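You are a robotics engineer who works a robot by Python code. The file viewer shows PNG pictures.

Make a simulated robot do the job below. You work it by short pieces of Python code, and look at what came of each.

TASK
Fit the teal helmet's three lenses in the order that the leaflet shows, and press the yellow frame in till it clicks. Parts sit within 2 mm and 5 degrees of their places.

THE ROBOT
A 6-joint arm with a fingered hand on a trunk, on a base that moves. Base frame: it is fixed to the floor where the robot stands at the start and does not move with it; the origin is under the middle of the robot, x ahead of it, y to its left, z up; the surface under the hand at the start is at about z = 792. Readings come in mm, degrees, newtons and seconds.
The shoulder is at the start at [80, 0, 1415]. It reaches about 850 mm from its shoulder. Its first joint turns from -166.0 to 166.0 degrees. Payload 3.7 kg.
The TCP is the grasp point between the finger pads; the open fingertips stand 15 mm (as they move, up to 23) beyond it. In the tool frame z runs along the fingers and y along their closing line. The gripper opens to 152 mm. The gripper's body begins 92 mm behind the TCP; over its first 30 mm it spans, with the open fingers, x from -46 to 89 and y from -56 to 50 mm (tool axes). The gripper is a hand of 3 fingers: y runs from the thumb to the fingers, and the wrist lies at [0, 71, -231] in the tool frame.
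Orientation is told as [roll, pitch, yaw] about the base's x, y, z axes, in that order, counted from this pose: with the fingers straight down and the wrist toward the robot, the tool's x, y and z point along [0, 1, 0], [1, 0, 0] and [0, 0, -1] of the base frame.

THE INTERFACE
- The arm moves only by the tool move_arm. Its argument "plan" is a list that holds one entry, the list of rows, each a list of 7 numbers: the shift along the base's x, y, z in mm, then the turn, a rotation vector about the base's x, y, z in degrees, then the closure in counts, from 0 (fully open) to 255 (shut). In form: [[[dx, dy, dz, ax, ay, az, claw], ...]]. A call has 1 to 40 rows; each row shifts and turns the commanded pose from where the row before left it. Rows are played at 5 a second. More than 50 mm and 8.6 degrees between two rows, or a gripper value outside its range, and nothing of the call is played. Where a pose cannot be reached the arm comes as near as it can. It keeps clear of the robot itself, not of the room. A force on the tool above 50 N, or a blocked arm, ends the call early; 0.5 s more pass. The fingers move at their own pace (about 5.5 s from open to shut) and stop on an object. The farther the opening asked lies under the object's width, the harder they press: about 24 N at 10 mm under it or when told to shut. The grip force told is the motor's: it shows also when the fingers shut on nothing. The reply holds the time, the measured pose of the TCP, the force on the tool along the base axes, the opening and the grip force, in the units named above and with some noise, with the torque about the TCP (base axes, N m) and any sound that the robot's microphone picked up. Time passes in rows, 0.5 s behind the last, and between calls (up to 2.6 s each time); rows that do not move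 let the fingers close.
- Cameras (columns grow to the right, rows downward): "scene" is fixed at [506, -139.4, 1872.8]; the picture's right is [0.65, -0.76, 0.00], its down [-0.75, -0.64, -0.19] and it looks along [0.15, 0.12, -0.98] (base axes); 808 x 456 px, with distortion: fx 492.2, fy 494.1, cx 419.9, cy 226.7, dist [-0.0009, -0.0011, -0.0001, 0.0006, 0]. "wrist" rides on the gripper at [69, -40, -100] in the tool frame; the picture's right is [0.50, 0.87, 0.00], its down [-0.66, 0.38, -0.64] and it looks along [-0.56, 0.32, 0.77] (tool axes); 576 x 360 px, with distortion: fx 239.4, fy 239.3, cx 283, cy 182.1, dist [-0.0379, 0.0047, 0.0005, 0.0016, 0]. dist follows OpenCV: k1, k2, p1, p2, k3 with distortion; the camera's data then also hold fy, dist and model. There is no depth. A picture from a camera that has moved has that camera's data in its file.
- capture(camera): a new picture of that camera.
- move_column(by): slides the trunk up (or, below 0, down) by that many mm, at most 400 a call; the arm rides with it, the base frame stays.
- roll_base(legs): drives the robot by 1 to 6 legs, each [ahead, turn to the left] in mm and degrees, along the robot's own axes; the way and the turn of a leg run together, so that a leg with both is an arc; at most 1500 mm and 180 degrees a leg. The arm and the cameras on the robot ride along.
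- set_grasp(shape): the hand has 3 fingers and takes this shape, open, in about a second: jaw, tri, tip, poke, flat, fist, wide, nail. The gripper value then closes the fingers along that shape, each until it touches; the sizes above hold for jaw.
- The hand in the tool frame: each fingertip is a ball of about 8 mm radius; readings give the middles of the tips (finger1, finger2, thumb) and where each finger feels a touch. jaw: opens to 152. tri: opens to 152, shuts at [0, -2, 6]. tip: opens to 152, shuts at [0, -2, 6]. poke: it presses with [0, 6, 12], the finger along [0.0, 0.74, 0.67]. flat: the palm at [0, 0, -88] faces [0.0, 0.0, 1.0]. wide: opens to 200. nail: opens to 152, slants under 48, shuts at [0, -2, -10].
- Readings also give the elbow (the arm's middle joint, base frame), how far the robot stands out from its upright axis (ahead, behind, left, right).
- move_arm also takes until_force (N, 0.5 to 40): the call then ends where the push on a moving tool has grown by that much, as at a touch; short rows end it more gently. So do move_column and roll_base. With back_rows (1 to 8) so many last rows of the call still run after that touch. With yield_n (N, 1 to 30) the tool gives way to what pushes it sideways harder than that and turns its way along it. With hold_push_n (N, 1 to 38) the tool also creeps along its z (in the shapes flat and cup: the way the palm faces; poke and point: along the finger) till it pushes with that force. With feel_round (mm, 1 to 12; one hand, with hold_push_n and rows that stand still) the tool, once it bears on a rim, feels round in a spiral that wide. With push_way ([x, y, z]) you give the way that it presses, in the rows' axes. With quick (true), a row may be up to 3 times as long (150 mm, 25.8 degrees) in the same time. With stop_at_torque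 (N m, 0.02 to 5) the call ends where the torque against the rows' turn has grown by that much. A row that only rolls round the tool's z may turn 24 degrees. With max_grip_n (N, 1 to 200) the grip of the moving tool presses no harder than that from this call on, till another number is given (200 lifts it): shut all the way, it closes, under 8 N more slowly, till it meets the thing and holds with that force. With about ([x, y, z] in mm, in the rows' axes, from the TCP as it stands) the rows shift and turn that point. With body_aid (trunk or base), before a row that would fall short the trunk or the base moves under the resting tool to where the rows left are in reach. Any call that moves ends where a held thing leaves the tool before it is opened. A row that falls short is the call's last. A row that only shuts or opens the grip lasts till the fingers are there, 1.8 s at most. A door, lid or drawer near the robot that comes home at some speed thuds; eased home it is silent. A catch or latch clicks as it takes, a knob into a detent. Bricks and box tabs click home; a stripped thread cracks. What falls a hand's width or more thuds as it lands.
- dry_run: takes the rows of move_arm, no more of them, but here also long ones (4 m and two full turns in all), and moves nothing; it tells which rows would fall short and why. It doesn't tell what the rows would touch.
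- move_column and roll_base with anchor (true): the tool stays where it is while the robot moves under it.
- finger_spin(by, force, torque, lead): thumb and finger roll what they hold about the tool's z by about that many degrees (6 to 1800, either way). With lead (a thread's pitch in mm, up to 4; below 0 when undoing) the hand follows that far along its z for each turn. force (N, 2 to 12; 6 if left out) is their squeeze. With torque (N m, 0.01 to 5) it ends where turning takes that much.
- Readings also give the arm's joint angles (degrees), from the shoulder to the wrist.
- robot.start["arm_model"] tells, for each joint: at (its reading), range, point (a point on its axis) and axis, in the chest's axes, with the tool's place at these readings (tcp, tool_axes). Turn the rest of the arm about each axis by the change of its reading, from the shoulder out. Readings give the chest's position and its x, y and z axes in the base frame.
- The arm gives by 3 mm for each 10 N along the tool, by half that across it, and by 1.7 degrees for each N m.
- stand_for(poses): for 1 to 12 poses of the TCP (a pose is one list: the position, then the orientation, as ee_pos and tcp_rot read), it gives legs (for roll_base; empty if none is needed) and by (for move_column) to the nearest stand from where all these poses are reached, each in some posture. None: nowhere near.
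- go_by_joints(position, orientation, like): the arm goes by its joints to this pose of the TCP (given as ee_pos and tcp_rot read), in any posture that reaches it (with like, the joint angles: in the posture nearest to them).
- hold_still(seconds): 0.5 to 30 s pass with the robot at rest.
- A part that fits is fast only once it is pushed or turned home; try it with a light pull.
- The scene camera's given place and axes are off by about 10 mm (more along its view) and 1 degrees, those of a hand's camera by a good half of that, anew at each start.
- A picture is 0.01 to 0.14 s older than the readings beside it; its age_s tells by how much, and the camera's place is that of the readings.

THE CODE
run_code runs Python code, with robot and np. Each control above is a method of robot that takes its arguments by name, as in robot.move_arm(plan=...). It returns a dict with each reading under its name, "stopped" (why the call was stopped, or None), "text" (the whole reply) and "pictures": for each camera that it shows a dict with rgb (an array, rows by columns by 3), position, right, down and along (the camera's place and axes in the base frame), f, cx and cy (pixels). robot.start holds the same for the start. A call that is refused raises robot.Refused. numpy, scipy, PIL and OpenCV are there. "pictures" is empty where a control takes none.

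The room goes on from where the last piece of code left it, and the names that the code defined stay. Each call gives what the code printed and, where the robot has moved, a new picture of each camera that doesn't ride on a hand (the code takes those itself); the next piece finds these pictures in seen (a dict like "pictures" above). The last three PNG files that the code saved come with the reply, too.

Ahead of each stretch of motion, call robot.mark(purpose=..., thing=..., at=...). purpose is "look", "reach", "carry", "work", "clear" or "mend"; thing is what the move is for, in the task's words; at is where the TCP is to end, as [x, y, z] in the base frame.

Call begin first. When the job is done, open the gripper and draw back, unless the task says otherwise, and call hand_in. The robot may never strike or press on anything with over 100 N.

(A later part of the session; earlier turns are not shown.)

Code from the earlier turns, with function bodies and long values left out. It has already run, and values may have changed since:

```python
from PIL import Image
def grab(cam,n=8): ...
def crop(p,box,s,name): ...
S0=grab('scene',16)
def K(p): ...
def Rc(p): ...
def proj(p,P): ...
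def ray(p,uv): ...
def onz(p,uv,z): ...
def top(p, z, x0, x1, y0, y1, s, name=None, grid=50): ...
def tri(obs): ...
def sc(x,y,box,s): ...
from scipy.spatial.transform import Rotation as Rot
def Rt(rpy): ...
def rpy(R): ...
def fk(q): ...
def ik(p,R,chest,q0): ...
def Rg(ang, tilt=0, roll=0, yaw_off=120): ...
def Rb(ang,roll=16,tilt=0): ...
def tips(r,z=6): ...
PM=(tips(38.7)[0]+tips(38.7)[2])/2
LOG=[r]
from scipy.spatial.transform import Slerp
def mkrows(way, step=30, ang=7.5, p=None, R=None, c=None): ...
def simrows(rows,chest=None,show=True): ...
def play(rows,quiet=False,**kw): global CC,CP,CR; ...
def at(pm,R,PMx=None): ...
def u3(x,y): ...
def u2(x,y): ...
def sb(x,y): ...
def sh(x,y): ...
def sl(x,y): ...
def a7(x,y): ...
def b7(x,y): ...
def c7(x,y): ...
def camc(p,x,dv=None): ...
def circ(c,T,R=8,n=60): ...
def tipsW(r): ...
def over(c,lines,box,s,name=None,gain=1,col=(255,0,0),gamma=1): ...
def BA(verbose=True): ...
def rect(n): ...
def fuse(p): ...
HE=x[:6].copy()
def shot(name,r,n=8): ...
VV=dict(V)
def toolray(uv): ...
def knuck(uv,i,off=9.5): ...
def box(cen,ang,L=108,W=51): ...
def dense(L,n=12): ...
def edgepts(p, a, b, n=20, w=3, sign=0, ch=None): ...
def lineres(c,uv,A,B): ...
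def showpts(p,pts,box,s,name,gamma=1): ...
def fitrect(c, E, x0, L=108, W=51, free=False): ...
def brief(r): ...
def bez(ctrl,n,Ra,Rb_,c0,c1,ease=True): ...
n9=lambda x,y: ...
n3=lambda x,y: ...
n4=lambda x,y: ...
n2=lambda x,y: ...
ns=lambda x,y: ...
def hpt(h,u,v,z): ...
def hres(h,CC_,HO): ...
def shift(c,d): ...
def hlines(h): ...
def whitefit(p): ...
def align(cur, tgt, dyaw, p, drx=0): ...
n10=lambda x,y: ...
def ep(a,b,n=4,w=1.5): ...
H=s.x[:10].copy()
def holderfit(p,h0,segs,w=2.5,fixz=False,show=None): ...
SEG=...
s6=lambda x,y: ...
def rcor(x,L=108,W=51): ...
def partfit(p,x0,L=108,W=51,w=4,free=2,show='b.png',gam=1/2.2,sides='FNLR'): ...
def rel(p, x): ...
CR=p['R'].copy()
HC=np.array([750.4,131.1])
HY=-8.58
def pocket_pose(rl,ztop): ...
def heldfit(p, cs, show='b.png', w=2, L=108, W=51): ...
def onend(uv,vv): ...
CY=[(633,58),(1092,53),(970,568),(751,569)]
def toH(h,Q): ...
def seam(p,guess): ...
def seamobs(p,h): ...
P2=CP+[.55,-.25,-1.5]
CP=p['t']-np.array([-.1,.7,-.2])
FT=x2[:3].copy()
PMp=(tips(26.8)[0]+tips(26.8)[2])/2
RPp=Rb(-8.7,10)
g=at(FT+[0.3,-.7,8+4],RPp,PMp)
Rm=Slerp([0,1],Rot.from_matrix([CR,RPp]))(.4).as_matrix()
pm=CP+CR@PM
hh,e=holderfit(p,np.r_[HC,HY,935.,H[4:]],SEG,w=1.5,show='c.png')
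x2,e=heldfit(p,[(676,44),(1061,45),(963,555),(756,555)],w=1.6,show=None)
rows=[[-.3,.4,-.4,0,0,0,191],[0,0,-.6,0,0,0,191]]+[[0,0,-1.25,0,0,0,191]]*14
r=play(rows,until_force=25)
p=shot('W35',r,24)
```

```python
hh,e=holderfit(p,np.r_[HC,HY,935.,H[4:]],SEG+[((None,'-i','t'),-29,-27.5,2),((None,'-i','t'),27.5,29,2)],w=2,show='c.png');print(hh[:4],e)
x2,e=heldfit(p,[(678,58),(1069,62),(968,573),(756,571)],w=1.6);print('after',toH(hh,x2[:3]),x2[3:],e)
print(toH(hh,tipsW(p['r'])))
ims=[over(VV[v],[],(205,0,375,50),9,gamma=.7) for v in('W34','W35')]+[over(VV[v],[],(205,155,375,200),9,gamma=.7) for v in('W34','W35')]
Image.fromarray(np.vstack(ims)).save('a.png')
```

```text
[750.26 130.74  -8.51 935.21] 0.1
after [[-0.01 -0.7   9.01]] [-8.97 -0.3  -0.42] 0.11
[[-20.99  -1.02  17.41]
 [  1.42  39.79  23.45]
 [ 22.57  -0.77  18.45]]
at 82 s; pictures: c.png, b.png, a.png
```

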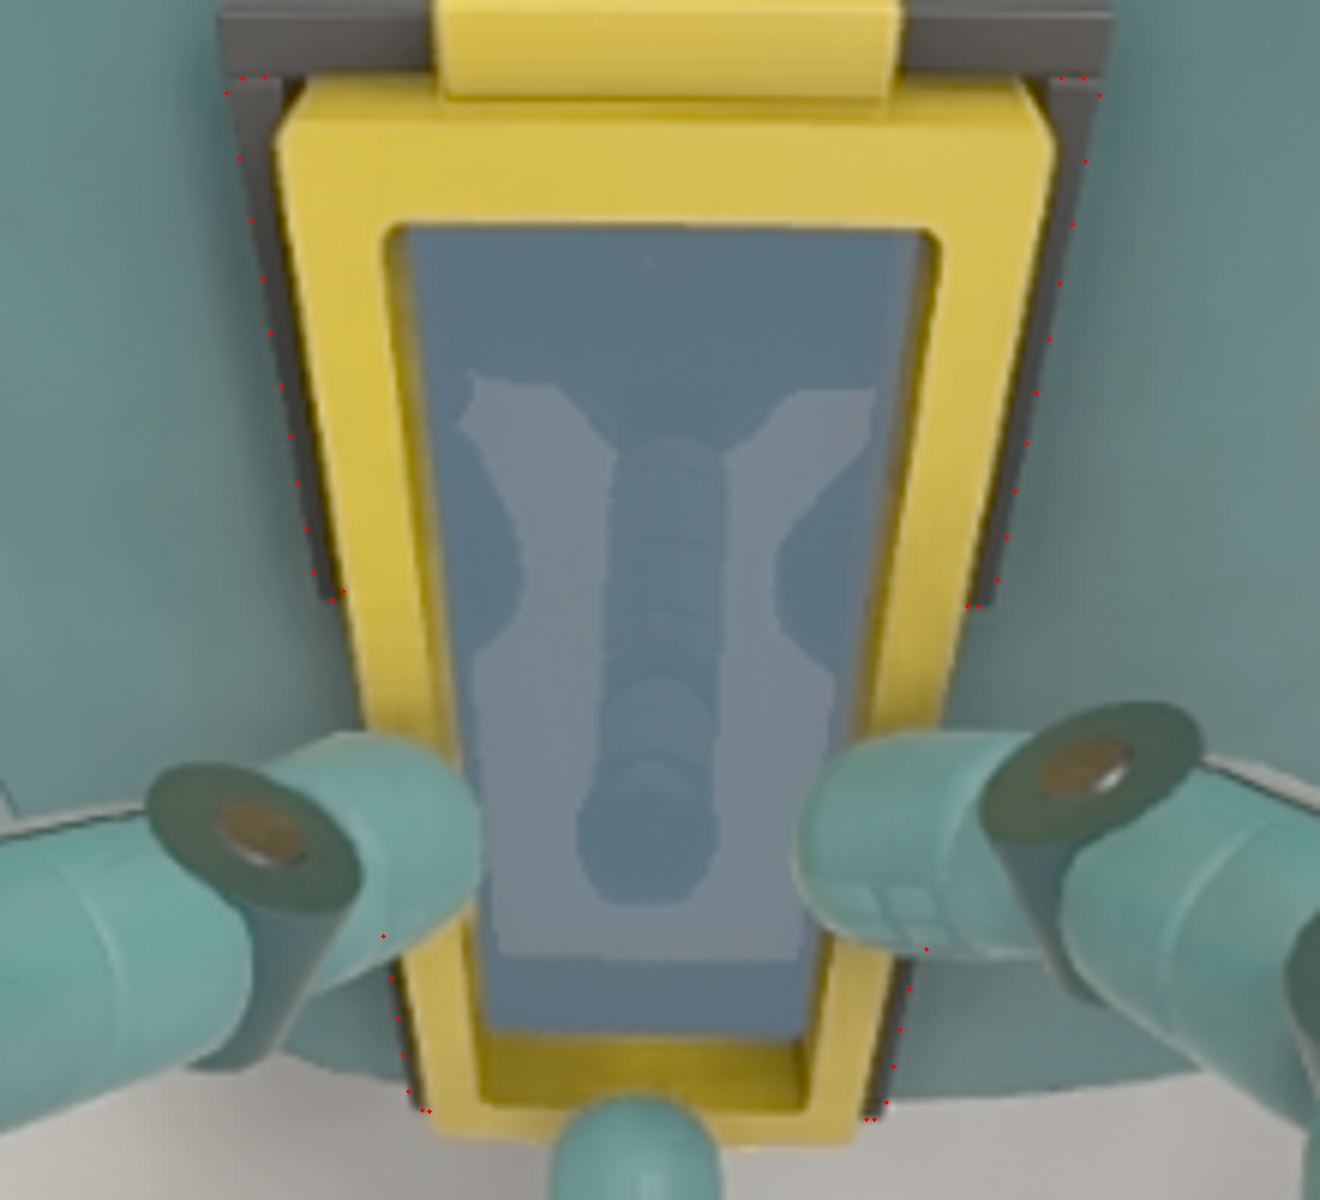

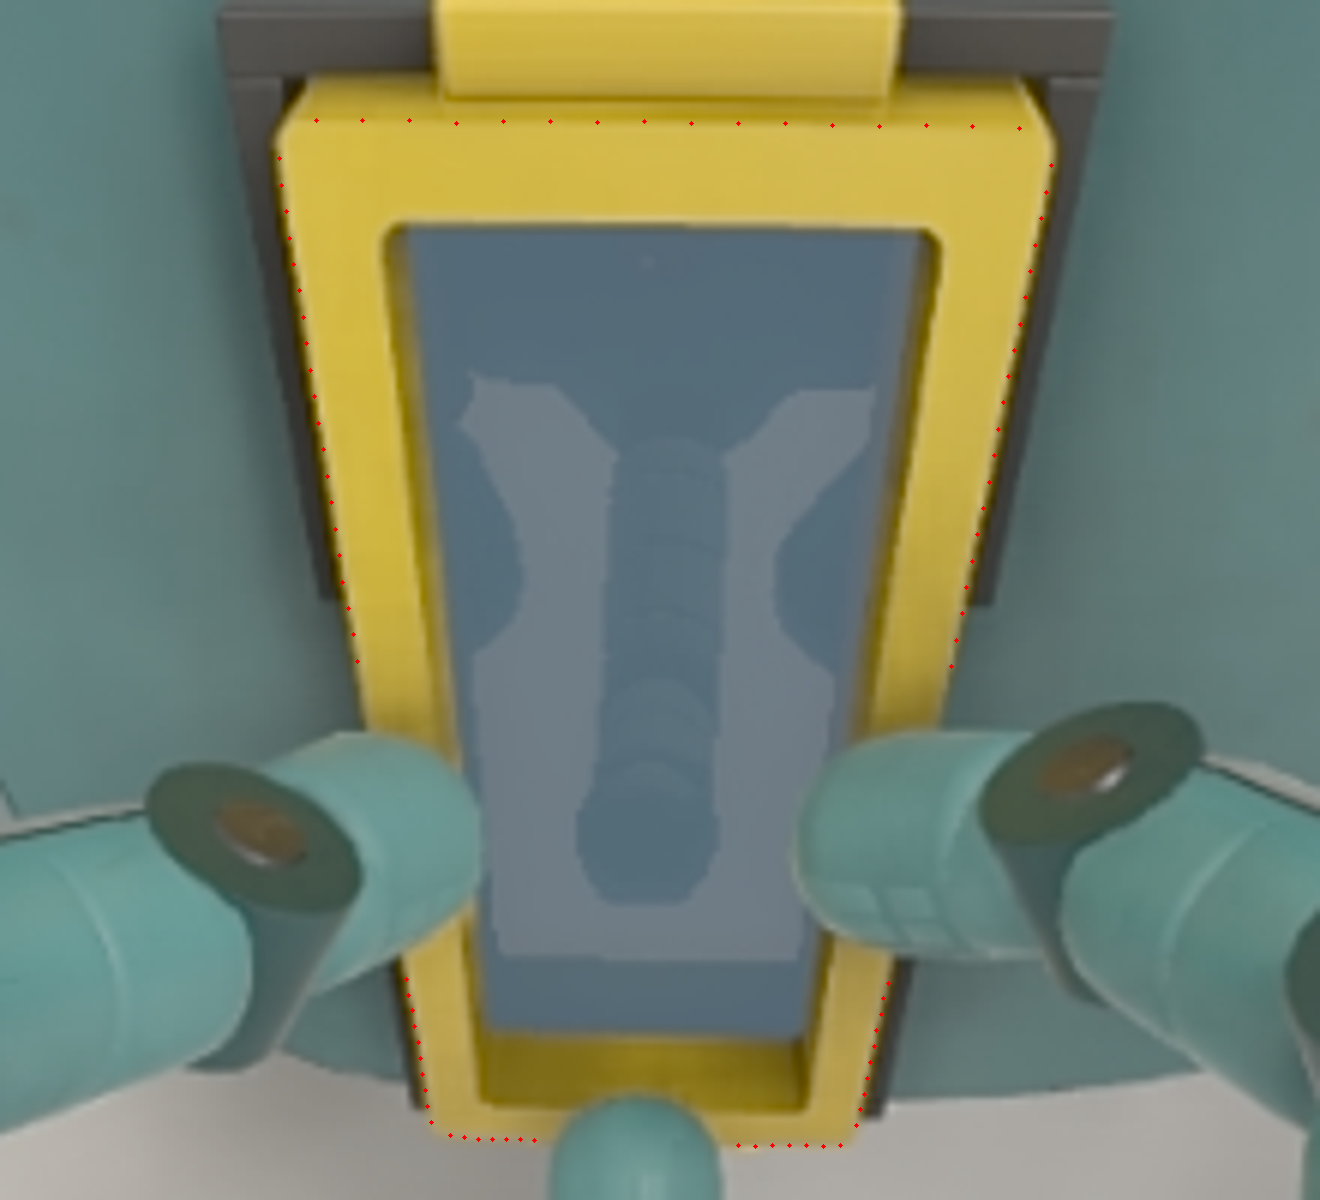

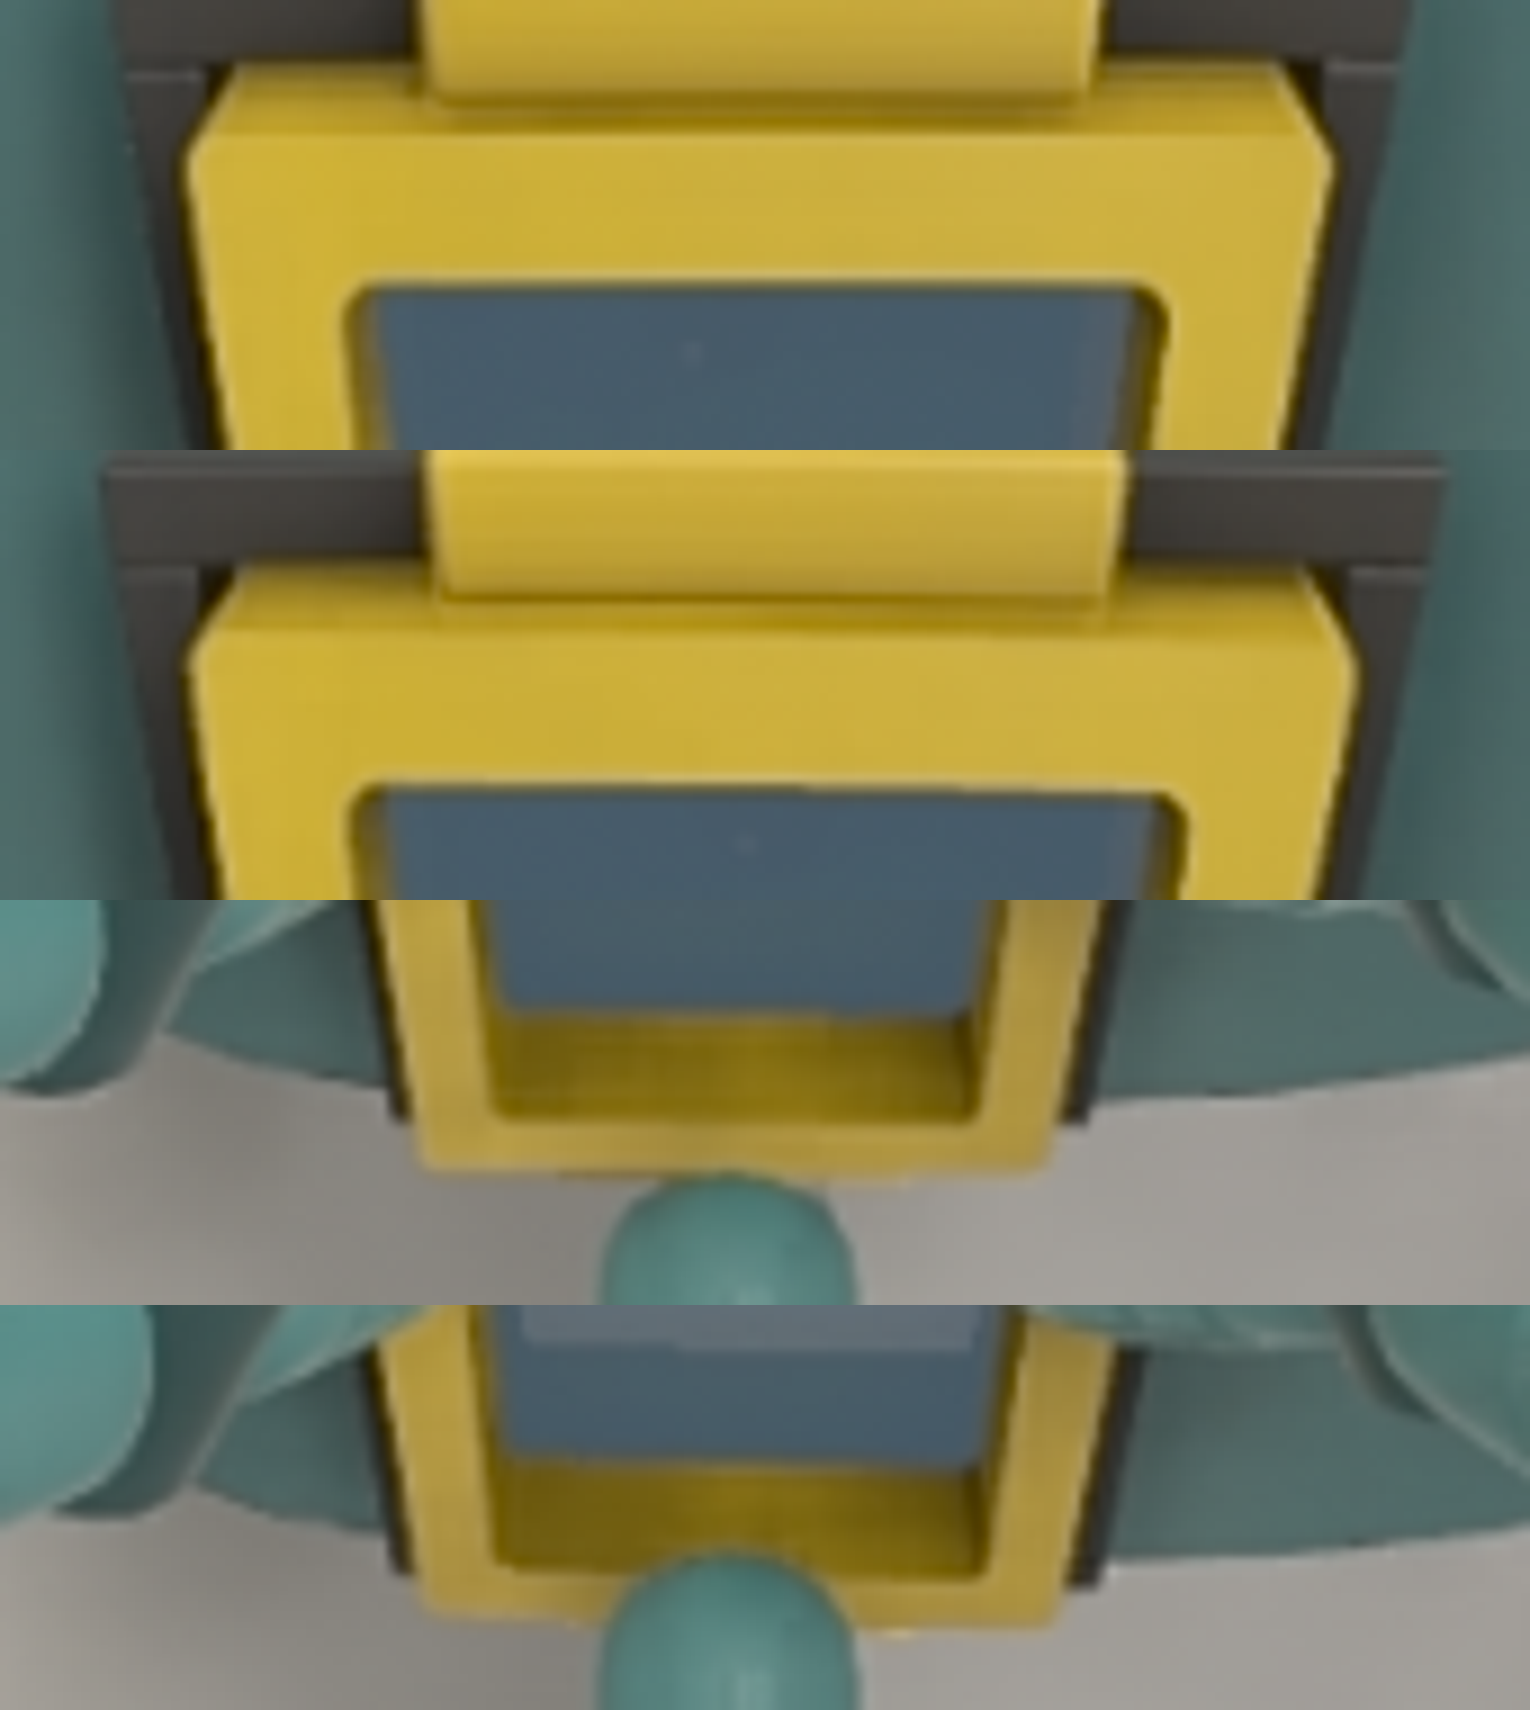

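```python
for v,cs,rws in (('W34',[(676,44),(1061,45),(963,555),(756,555)],(918,1006,1077)),('W35',[(678,58),(1069,62),(968,573),(756,571)],(959,1037,1108))):
    p=VV[v];c=camc(p,HE);x_,e=heldfit(p,cs,w=1.6,show=None);q=rcor(x_);g_=dict(p);g_['rgb']=255*(p['rgb']/255)**(1/2.2)
    zs=[np.mean([onend(uv,48) for uv in edgepts(g_,s6(720,y),s6(780,y),6,1.5)]) for y in rws]
    print(v,'mirror image, bottom, top',np.round(zs,2),'gap to lens',round(zs[1]-(zs[0]+zs[2])/2,2))
```

```text
W34 mirror image, bottom, top [-28.1  -11.92  -0.26] gap to lens 2.26
W35 mirror image, bottom, top [-25.61 -12.04  -0.1 ] gap to lens 0.82
at 82 s; pictures: none, as the robot has not moved
```

```python
RQ=Rb(-8.8,17);g=at([750.0,130.2,942.0],RQ)
up=CP+[0,0,17.5]
rows=mkrows([(up,CR,191,4),(g+[0,0,14.5],RQ,134,5),(g+[0,0,13],RQ,134,1),(g,RQ,134,4)])
for w in rows[4:]: w[6]=134
robot.mark(purpose='reach',thing='yellow frame',at=g.tolist())
r=play(rows,quiet=True);brief(r);print([l for l in r['text'].split('\n') if 'heard' in l])
p=shot('W36',r,16)
hh,e=holderfit(p,np.r_[HC,HY,935.,H[4:]],SEG+[((None,'-i','t'),-29,-27.5,2),((None,'-i','t'),27.5,29,2)],w=2,show='c.png');print(hh[:4],e)
print(toH(hh,p['t']+p['R']@PM))
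```

```text
stopped None meas-cmd [-1.06  0.25  0.3 ] [ 0.17  0.11 -0.01]
{'clock': 85.1, 'stopped': None, 'ee_pos': [751.5, 147.0, 953.7], 'force': [-0.9, -0.8, -0.3], 'torque': [-0.04, 0.02, 0.0], 'width': 71.9, 'finger_force': 0.1, 'fingertips': [[39.6, 23.1, 5.9], [-37.7, 21.6, 6.7], [0.3, -44.0, 5.7]]}
[]
fused-cmd [-0.72  0.34  0.3 ] [0.13 0.05 0.07]
[750.22 131.46  -8.56 934.83] 0.11
[[-0.78 -1.03  7.43]]
at 85 s; pictures: scene, a.png, c.png
```

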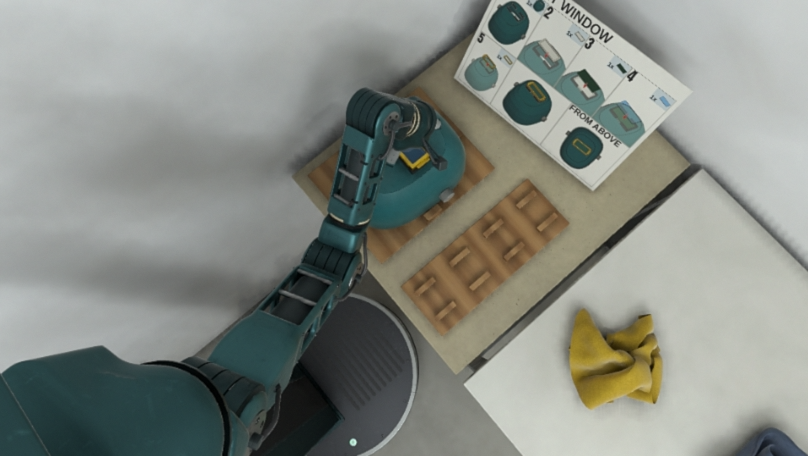

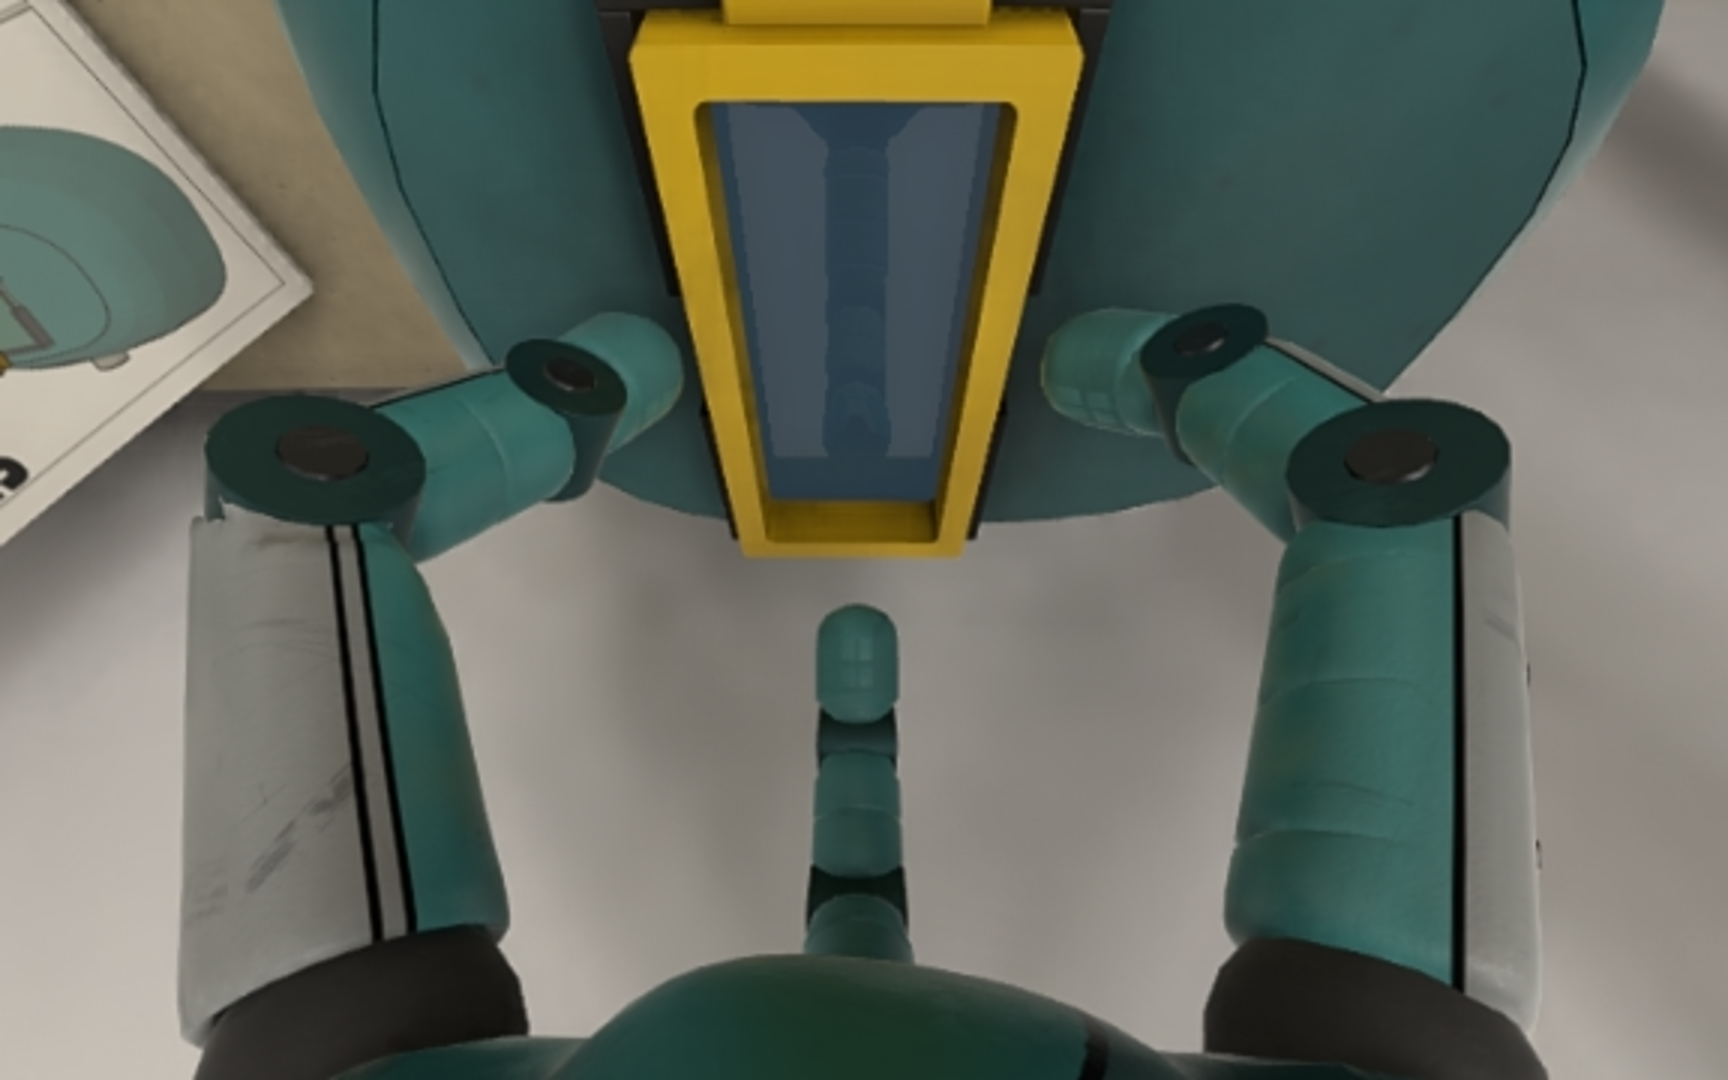

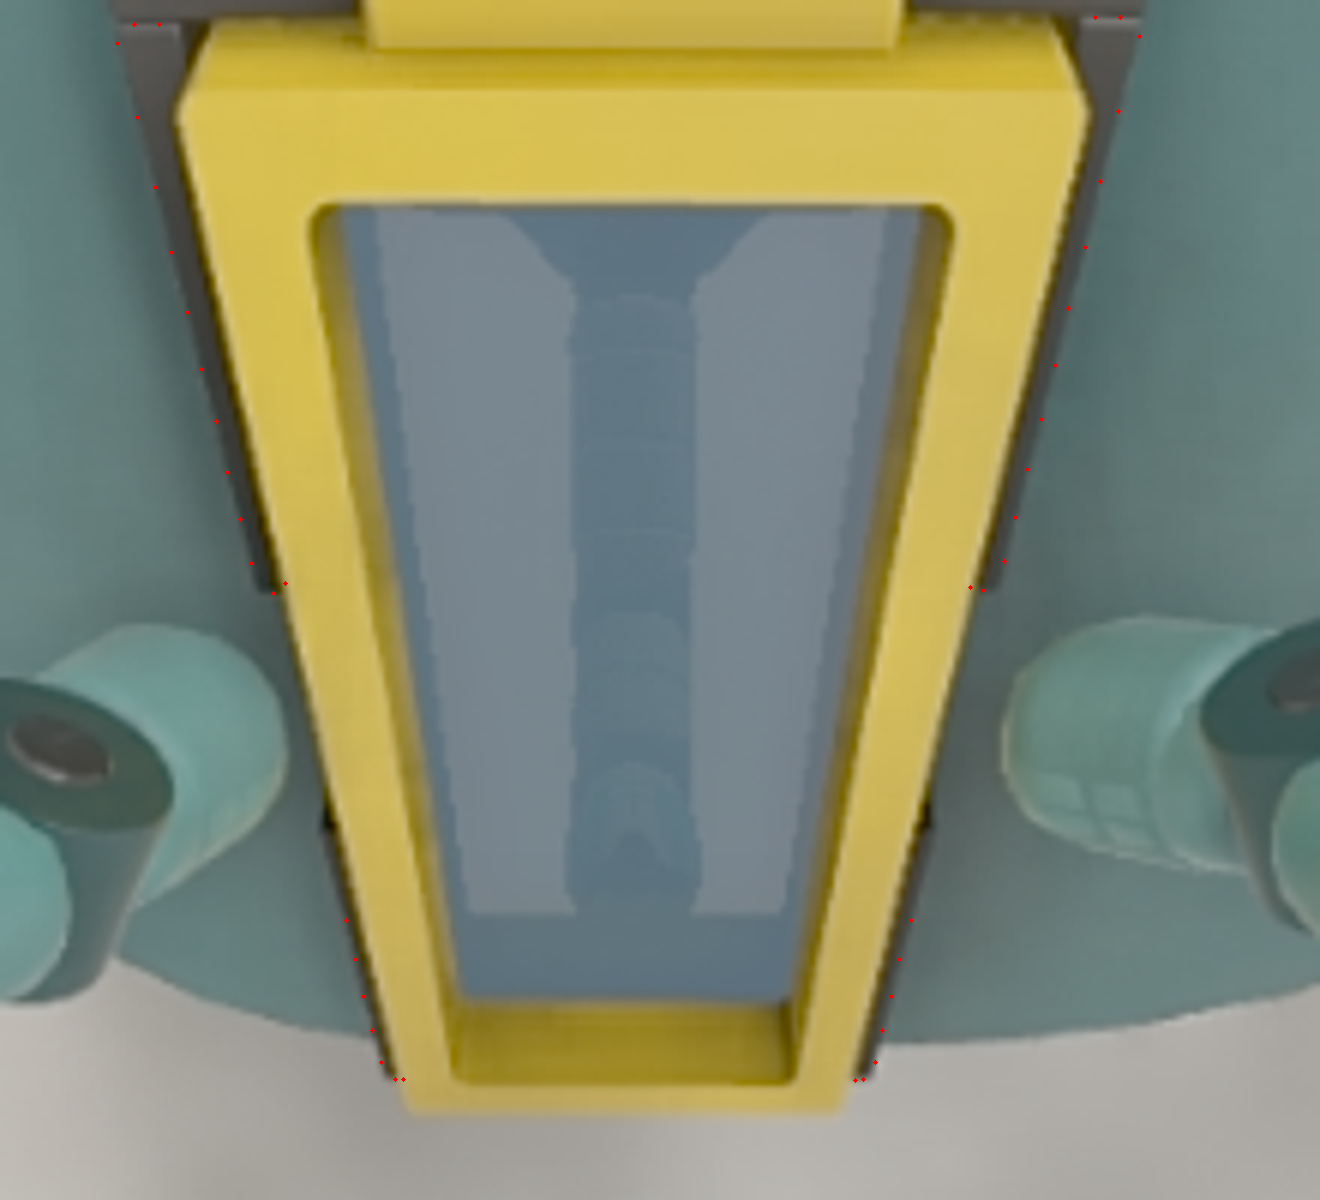

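```python
x2,e=heldfit(p,[(626,45),(1087,44),(962,557),(743,557)],w=1.6,show=None);print('unloaded',toH(hh,x2[:3]),x2[3:],e)
robot.mark(purpose='work',thing='yellow frame',at=(CP+[.9,0,-1]).tolist())
r=play([[.9,-.1,-2,0,0,0,138],[0,0,0,0,0,0,143]]+[[0,0,0,0,0,0,178]]*4,quiet=True,max_grip_n=5);brief(r)
r=play([[0,0,.8,0,0,0,178]]*4+[[0,0,0,0,0,0,178]]*3,until_force=3)
p=shot('W37',r,16)
hh,e=holderfit(p,np.r_[HC,HY,935.,H[4:]],SEG+[((None,'-i','t'),-29,-27.5,2),((None,'-i','t'),27.5,29,2)],w=2);print(hh[:4],e)
```

```text
unloaded [[-0.06 -0.78  8.82]] [-8.95 -0.26 -0.42] 0.1
stopped None meas-cmd [-0.56  0.35  0.2 ] [ 0.17  0.11 -0.11]
{'clock': 87.1, 'stopped': None, 'ee_pos': [752.9, 147.0, 951.6], 'force': [-0.8, -1.4, -0.2], 'mean force': [-0.07, -0.54, 0.2], 'torque': [0.03, -0.01, -0.03], 'width': 54.3, 'finger_force': 5.3, 'fingertips': [[32.6, 18.5, 6.1], [-23.7, 14.5, 4.0], [-0.3, -37.3, 6.6]], 'touch': [[29.0, 12.2, 6.0], None, [3.1, -31.1, 6.3]]}
clock: 88.4
ee_pos: [752.6, 147.5, 951.2]
tcp_rot: [-15.0, -8.6, 142.3]
force: [0.4, -0.4, 0.6]
torque: [0.05, 0.04, -0.02]
width: 53.5
finger_force: 4.7
shape: jaw
fingertips: [[32.6, 18.5, 6.1], [-23.7, 14.5, 4.0], [-0.3, -37.3, 6.6]]
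touch: [[27.6, 13.1, 5.5], -, [2.8, -31.5, 6.2]]
joint angles: [-27.9, 30.9, 0.0, 96.8, -20.0, -98.6, -124.3]
elbow: [469.6, 45.0, 1049.8]
joints allow a turn about the tool's z of: [30.0, -50.0]
trunk travel left (down, up): [-685.0, 155.0]
robot x, y, heading: [199.3, -14.3, -8.0]
stands out: [596.0, 268.0, 304.0, 304.0]
chest position: [200.1, -13.0, 1324.1]
chest axes: [[0.9903, -0.1392, -0.0002], [0.1392, 0.9903, -0.0001], [0.0002, 0.0001, 1.0]]
stopped in row 4: the force on the tool changed by as much as was asked; the commanded pose now lies on the row's line, as far along as the tool got
stopped stopped in row 4: the force on the tool changed by as much as was asked; the commanded pose now lies on the row's line, as far along as the tool got meas-cmd [-0.86  0.85 -3.4 ] [ 0.25  0.05 -0.02]
fused-cmd [-0.17  0.71 -3.41] [0.18 0.04 0.02]
[750.88 132.2   -8.43 934.5 ] 0.16
at 88 s; pictures: scene, a.png
```

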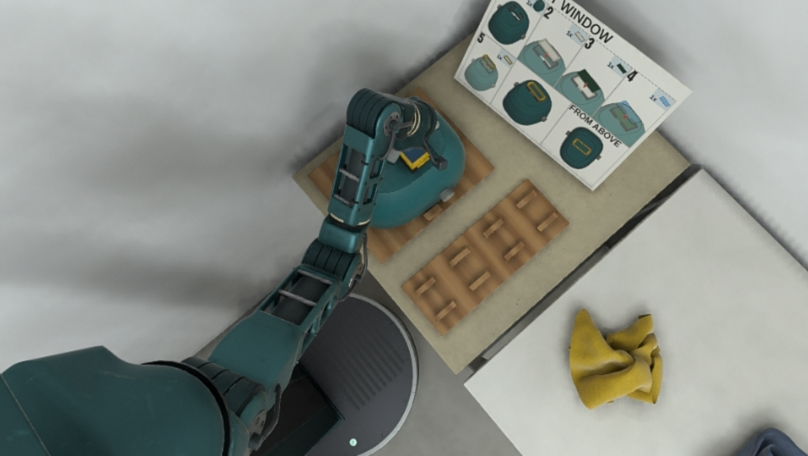

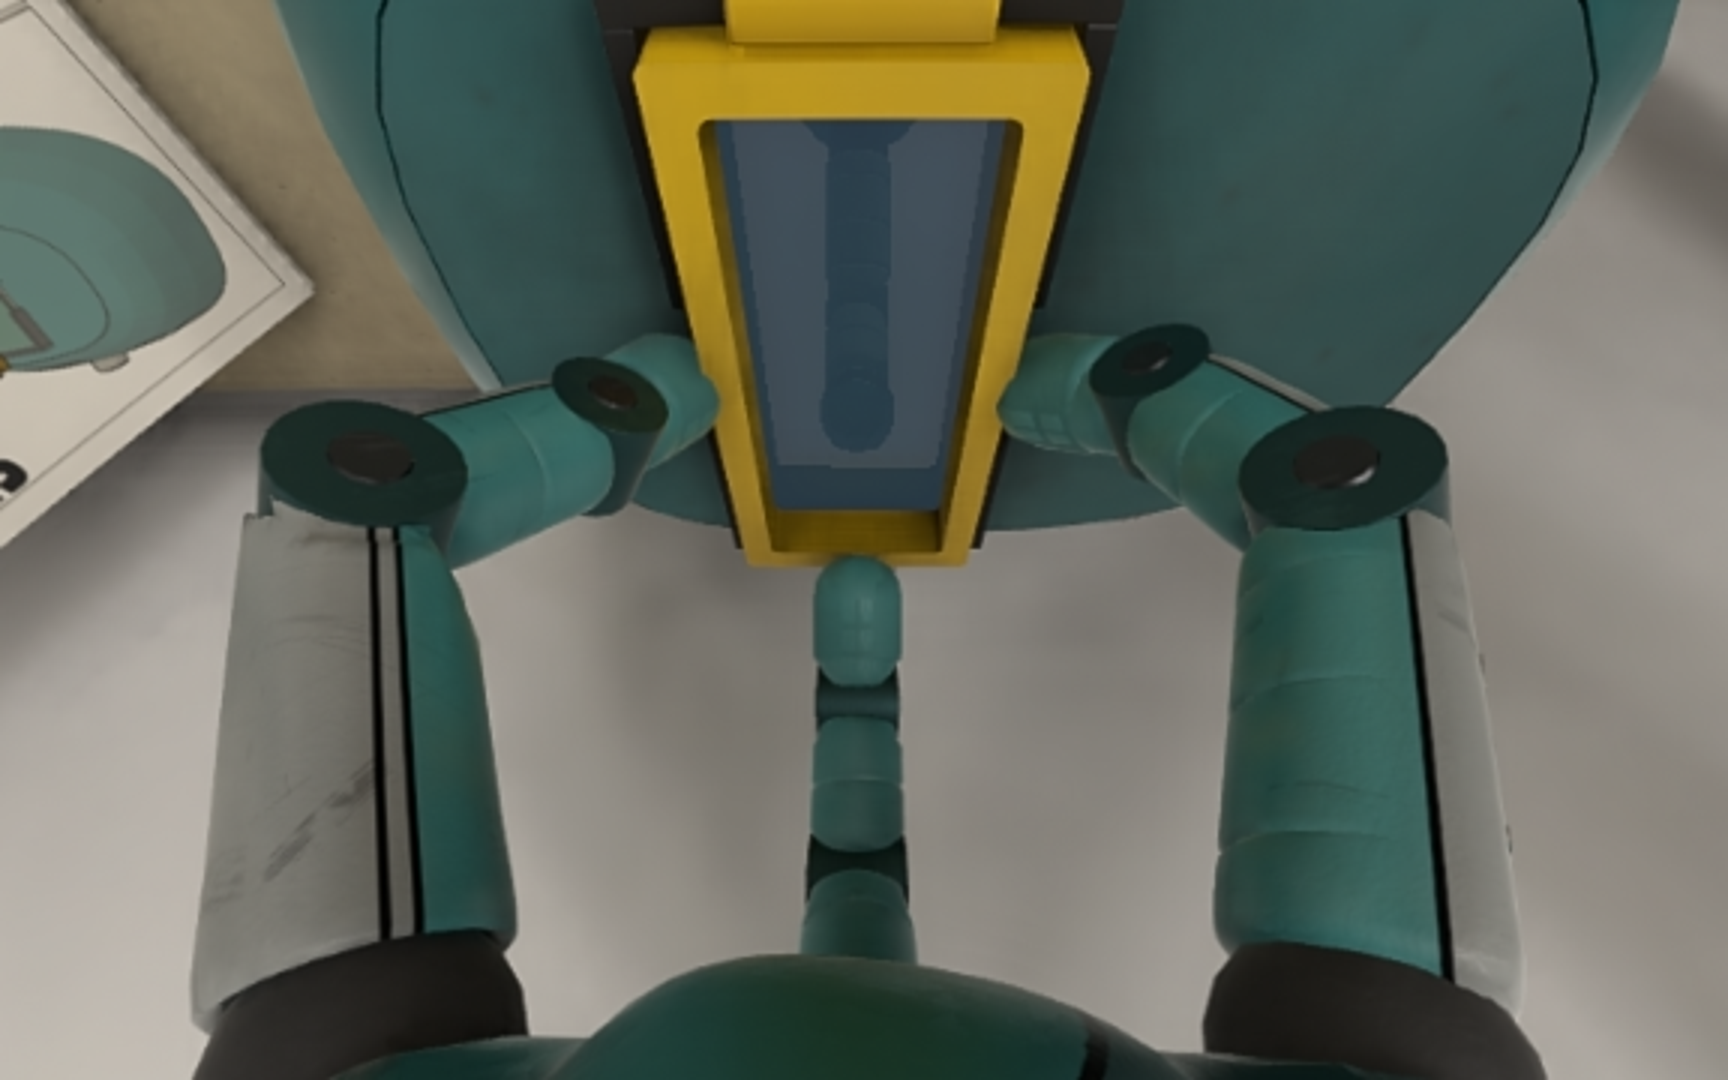

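```python
x2,e=heldfit(p,[(629,63),(1094,61),(967,567),(748,567)],w=1.6,show=None);print('after pull',toH(hh,x2[:3]),x2[3:],e)
CP=p['t'].copy()
end=np.array([760,-110,1020.]);a=CP+[0,0,24]
rows=[[0,0,0,0,0,0,140]]+mkrows([(CP+[0,0,5],CR,140,1),(a,CR,130,2)]+bez([a,a+[0,-25,35],end+[0,120,0],end],12,CR,CR,0,0),c=140);simrows(rows,show=False)
d=robot.dry_run(plan=[rows])['text'];print(d)
if 'every row' in d:
    robot.mark(purpose='clear',thing='yellow frame',at=end.tolist())
    r=play(rows);r=robot.hold_still(seconds=1);LOG.append(r);brief(r);p=shot('W38',r,12)
    S4=grab('scene',16)
    Image.fromarray(np.hstack([np.array(crop(S,(300,75,500,270),4,'b.png')) for S in(S0,S4)])).save('b.png')
print([(l['clock'],[t for t in l['text'].split('\n') if 'heard' in t]) for l in LOG if 'heard' in l['text']])
```

```text
after pull [[-0.05 -0.2   8.71]] [-8.77 -0.26 -0.21] 0.1
every row is in reach
fingertips at the last pose, as now bent (base frame): [[727.0, -121.0, 1010.0], [764.0, -83.0, 1025.0], [789.0, -131.0, 1010.0]]
clock: 92.9
ee_pos: [759.4, -111.1, 1020.2]
tcp_rot: [-15.0, -8.6, 142.3]
force: [0.3, -0.6, 0.8]
torque: [0.0, 0.04, 0.05]
width: 150.7
finger_force: 0.1
shape: jaw
fingertips: [[73.9, 41.5, 6.6], [-72.9, 43.1, 5.6], [-0.5, -84.3, 6.2]]
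joint angles: [6.8, 37.1, 0.0, 102.9, -1.3, -105.7, -151.6]
elbow: [505.6, -82.0, 1072.9]
joints allow a turn about the tool's z of: [20.0, -20.0]
trunk travel left (down, up): [-685.0, 155.0]
robot x, y, heading: [199.3, -14.3, -8.0]
stands out: [653.0, 268.0, 304.0, 304.0]
chest position: [199.9, -13.2, 1324.0]
chest axes: [[0.9903, -0.1392, -0.0001], [0.1392, 0.9903, 0.0001], [0.0001, -0.0002, 1.0]]
stopped None meas-cmd [-0.6 -1.1  0.2] [ 0.25  0.05 -0.02]
{'clock': 93.9, 'stopped': None, 'ee_pos': [759.4, -111.3, 1019.9], 'force': [-0.1, 0.3, -0.7], 'mean force': [0.07, -0.29, -0.08], 'torque': [0.0, -0.02, 0.0], 'width': 150.7, 'finger_force': 0.1, 'fingertips': [[73.9, 41.5, 6.6], [-72.9, 43.1, 5.6], [-0.5, -84.3, 6.2]]}
fused-cmd [-0.86 -1.13  0.97] [ 0.11  0.09 -0.  ]
[(81.9, ['heard: snap'])]
at 94 s; pictures: scene, a.png, b.png
```

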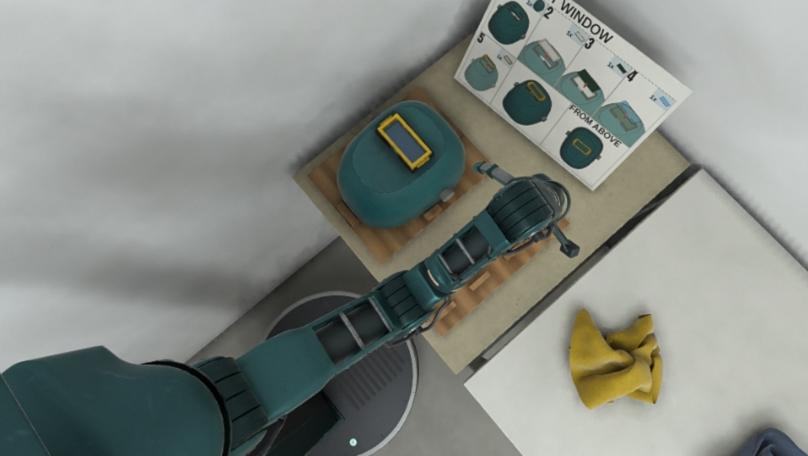

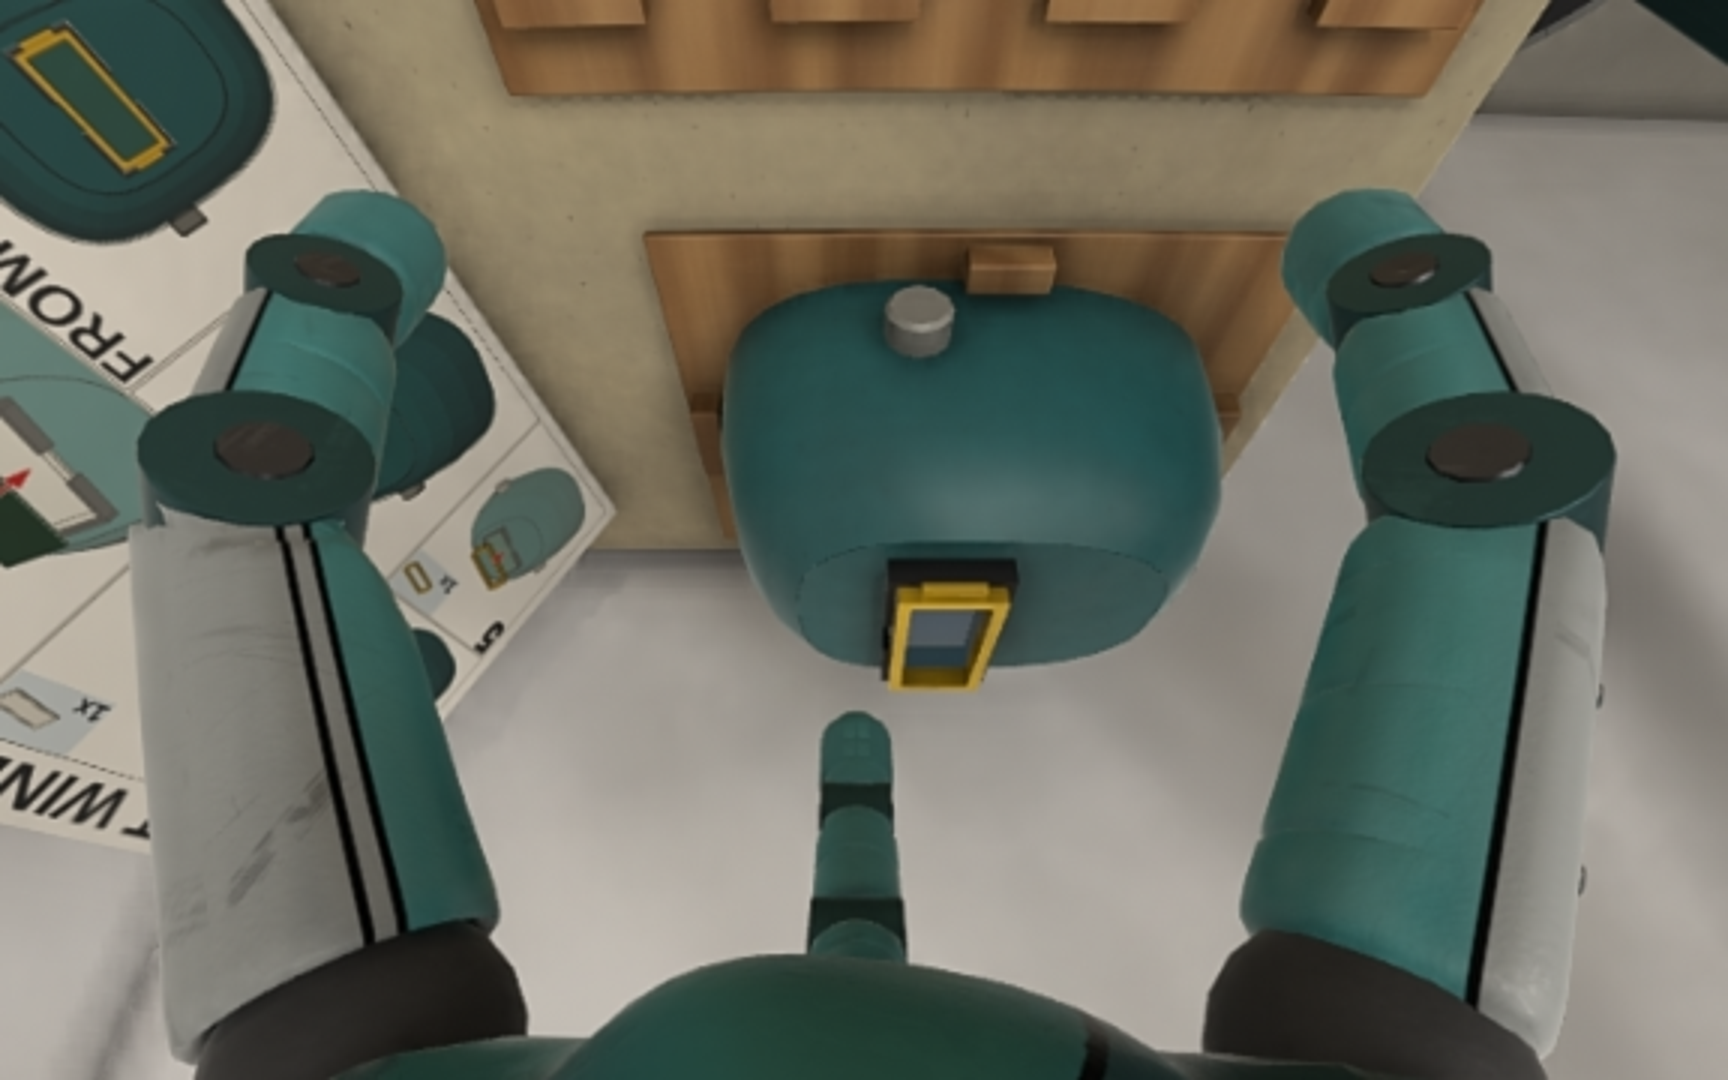

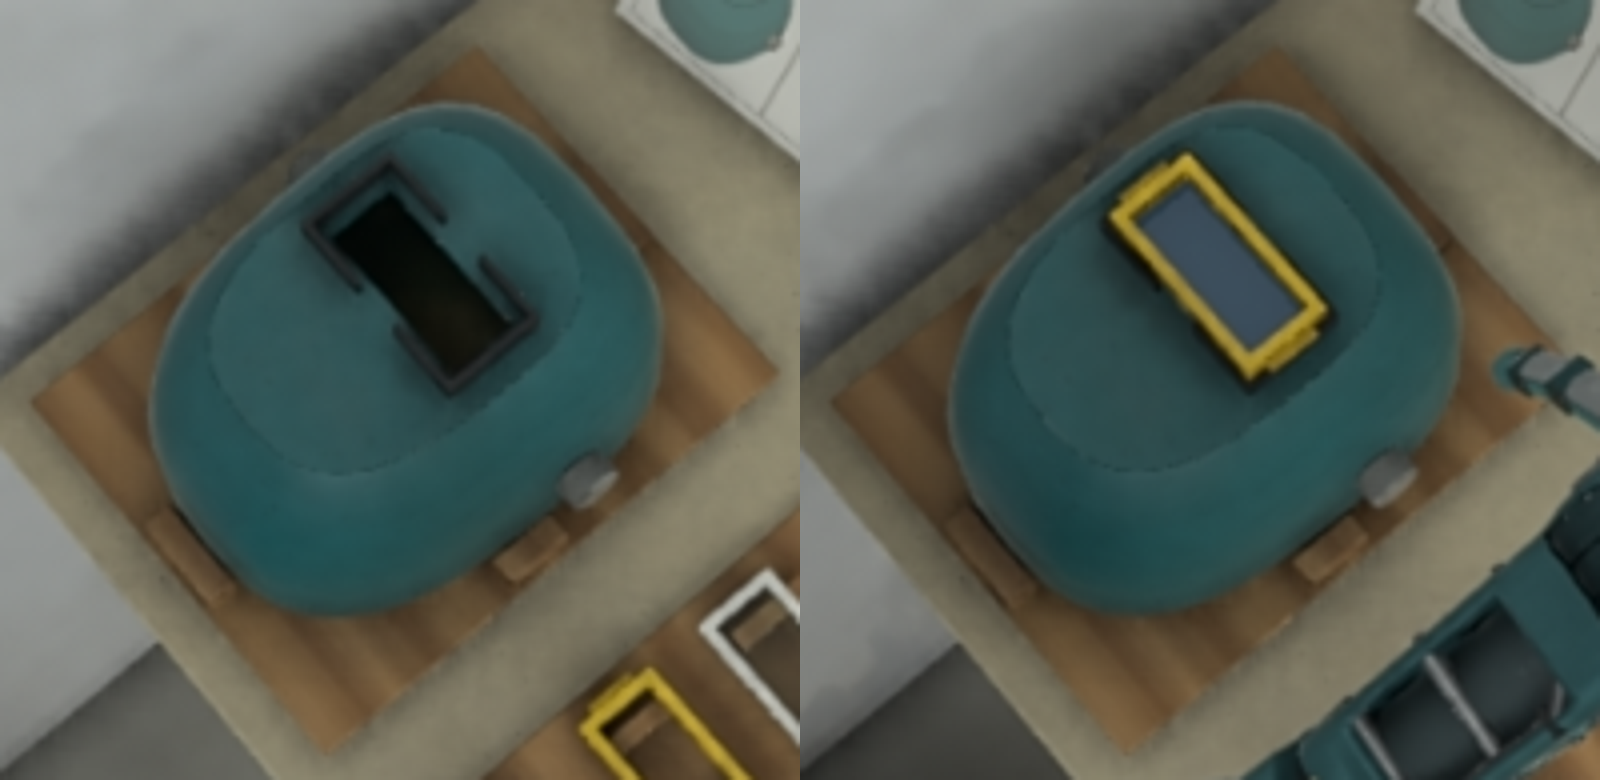

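Request:
hand_in()

```text
Handed in.
```

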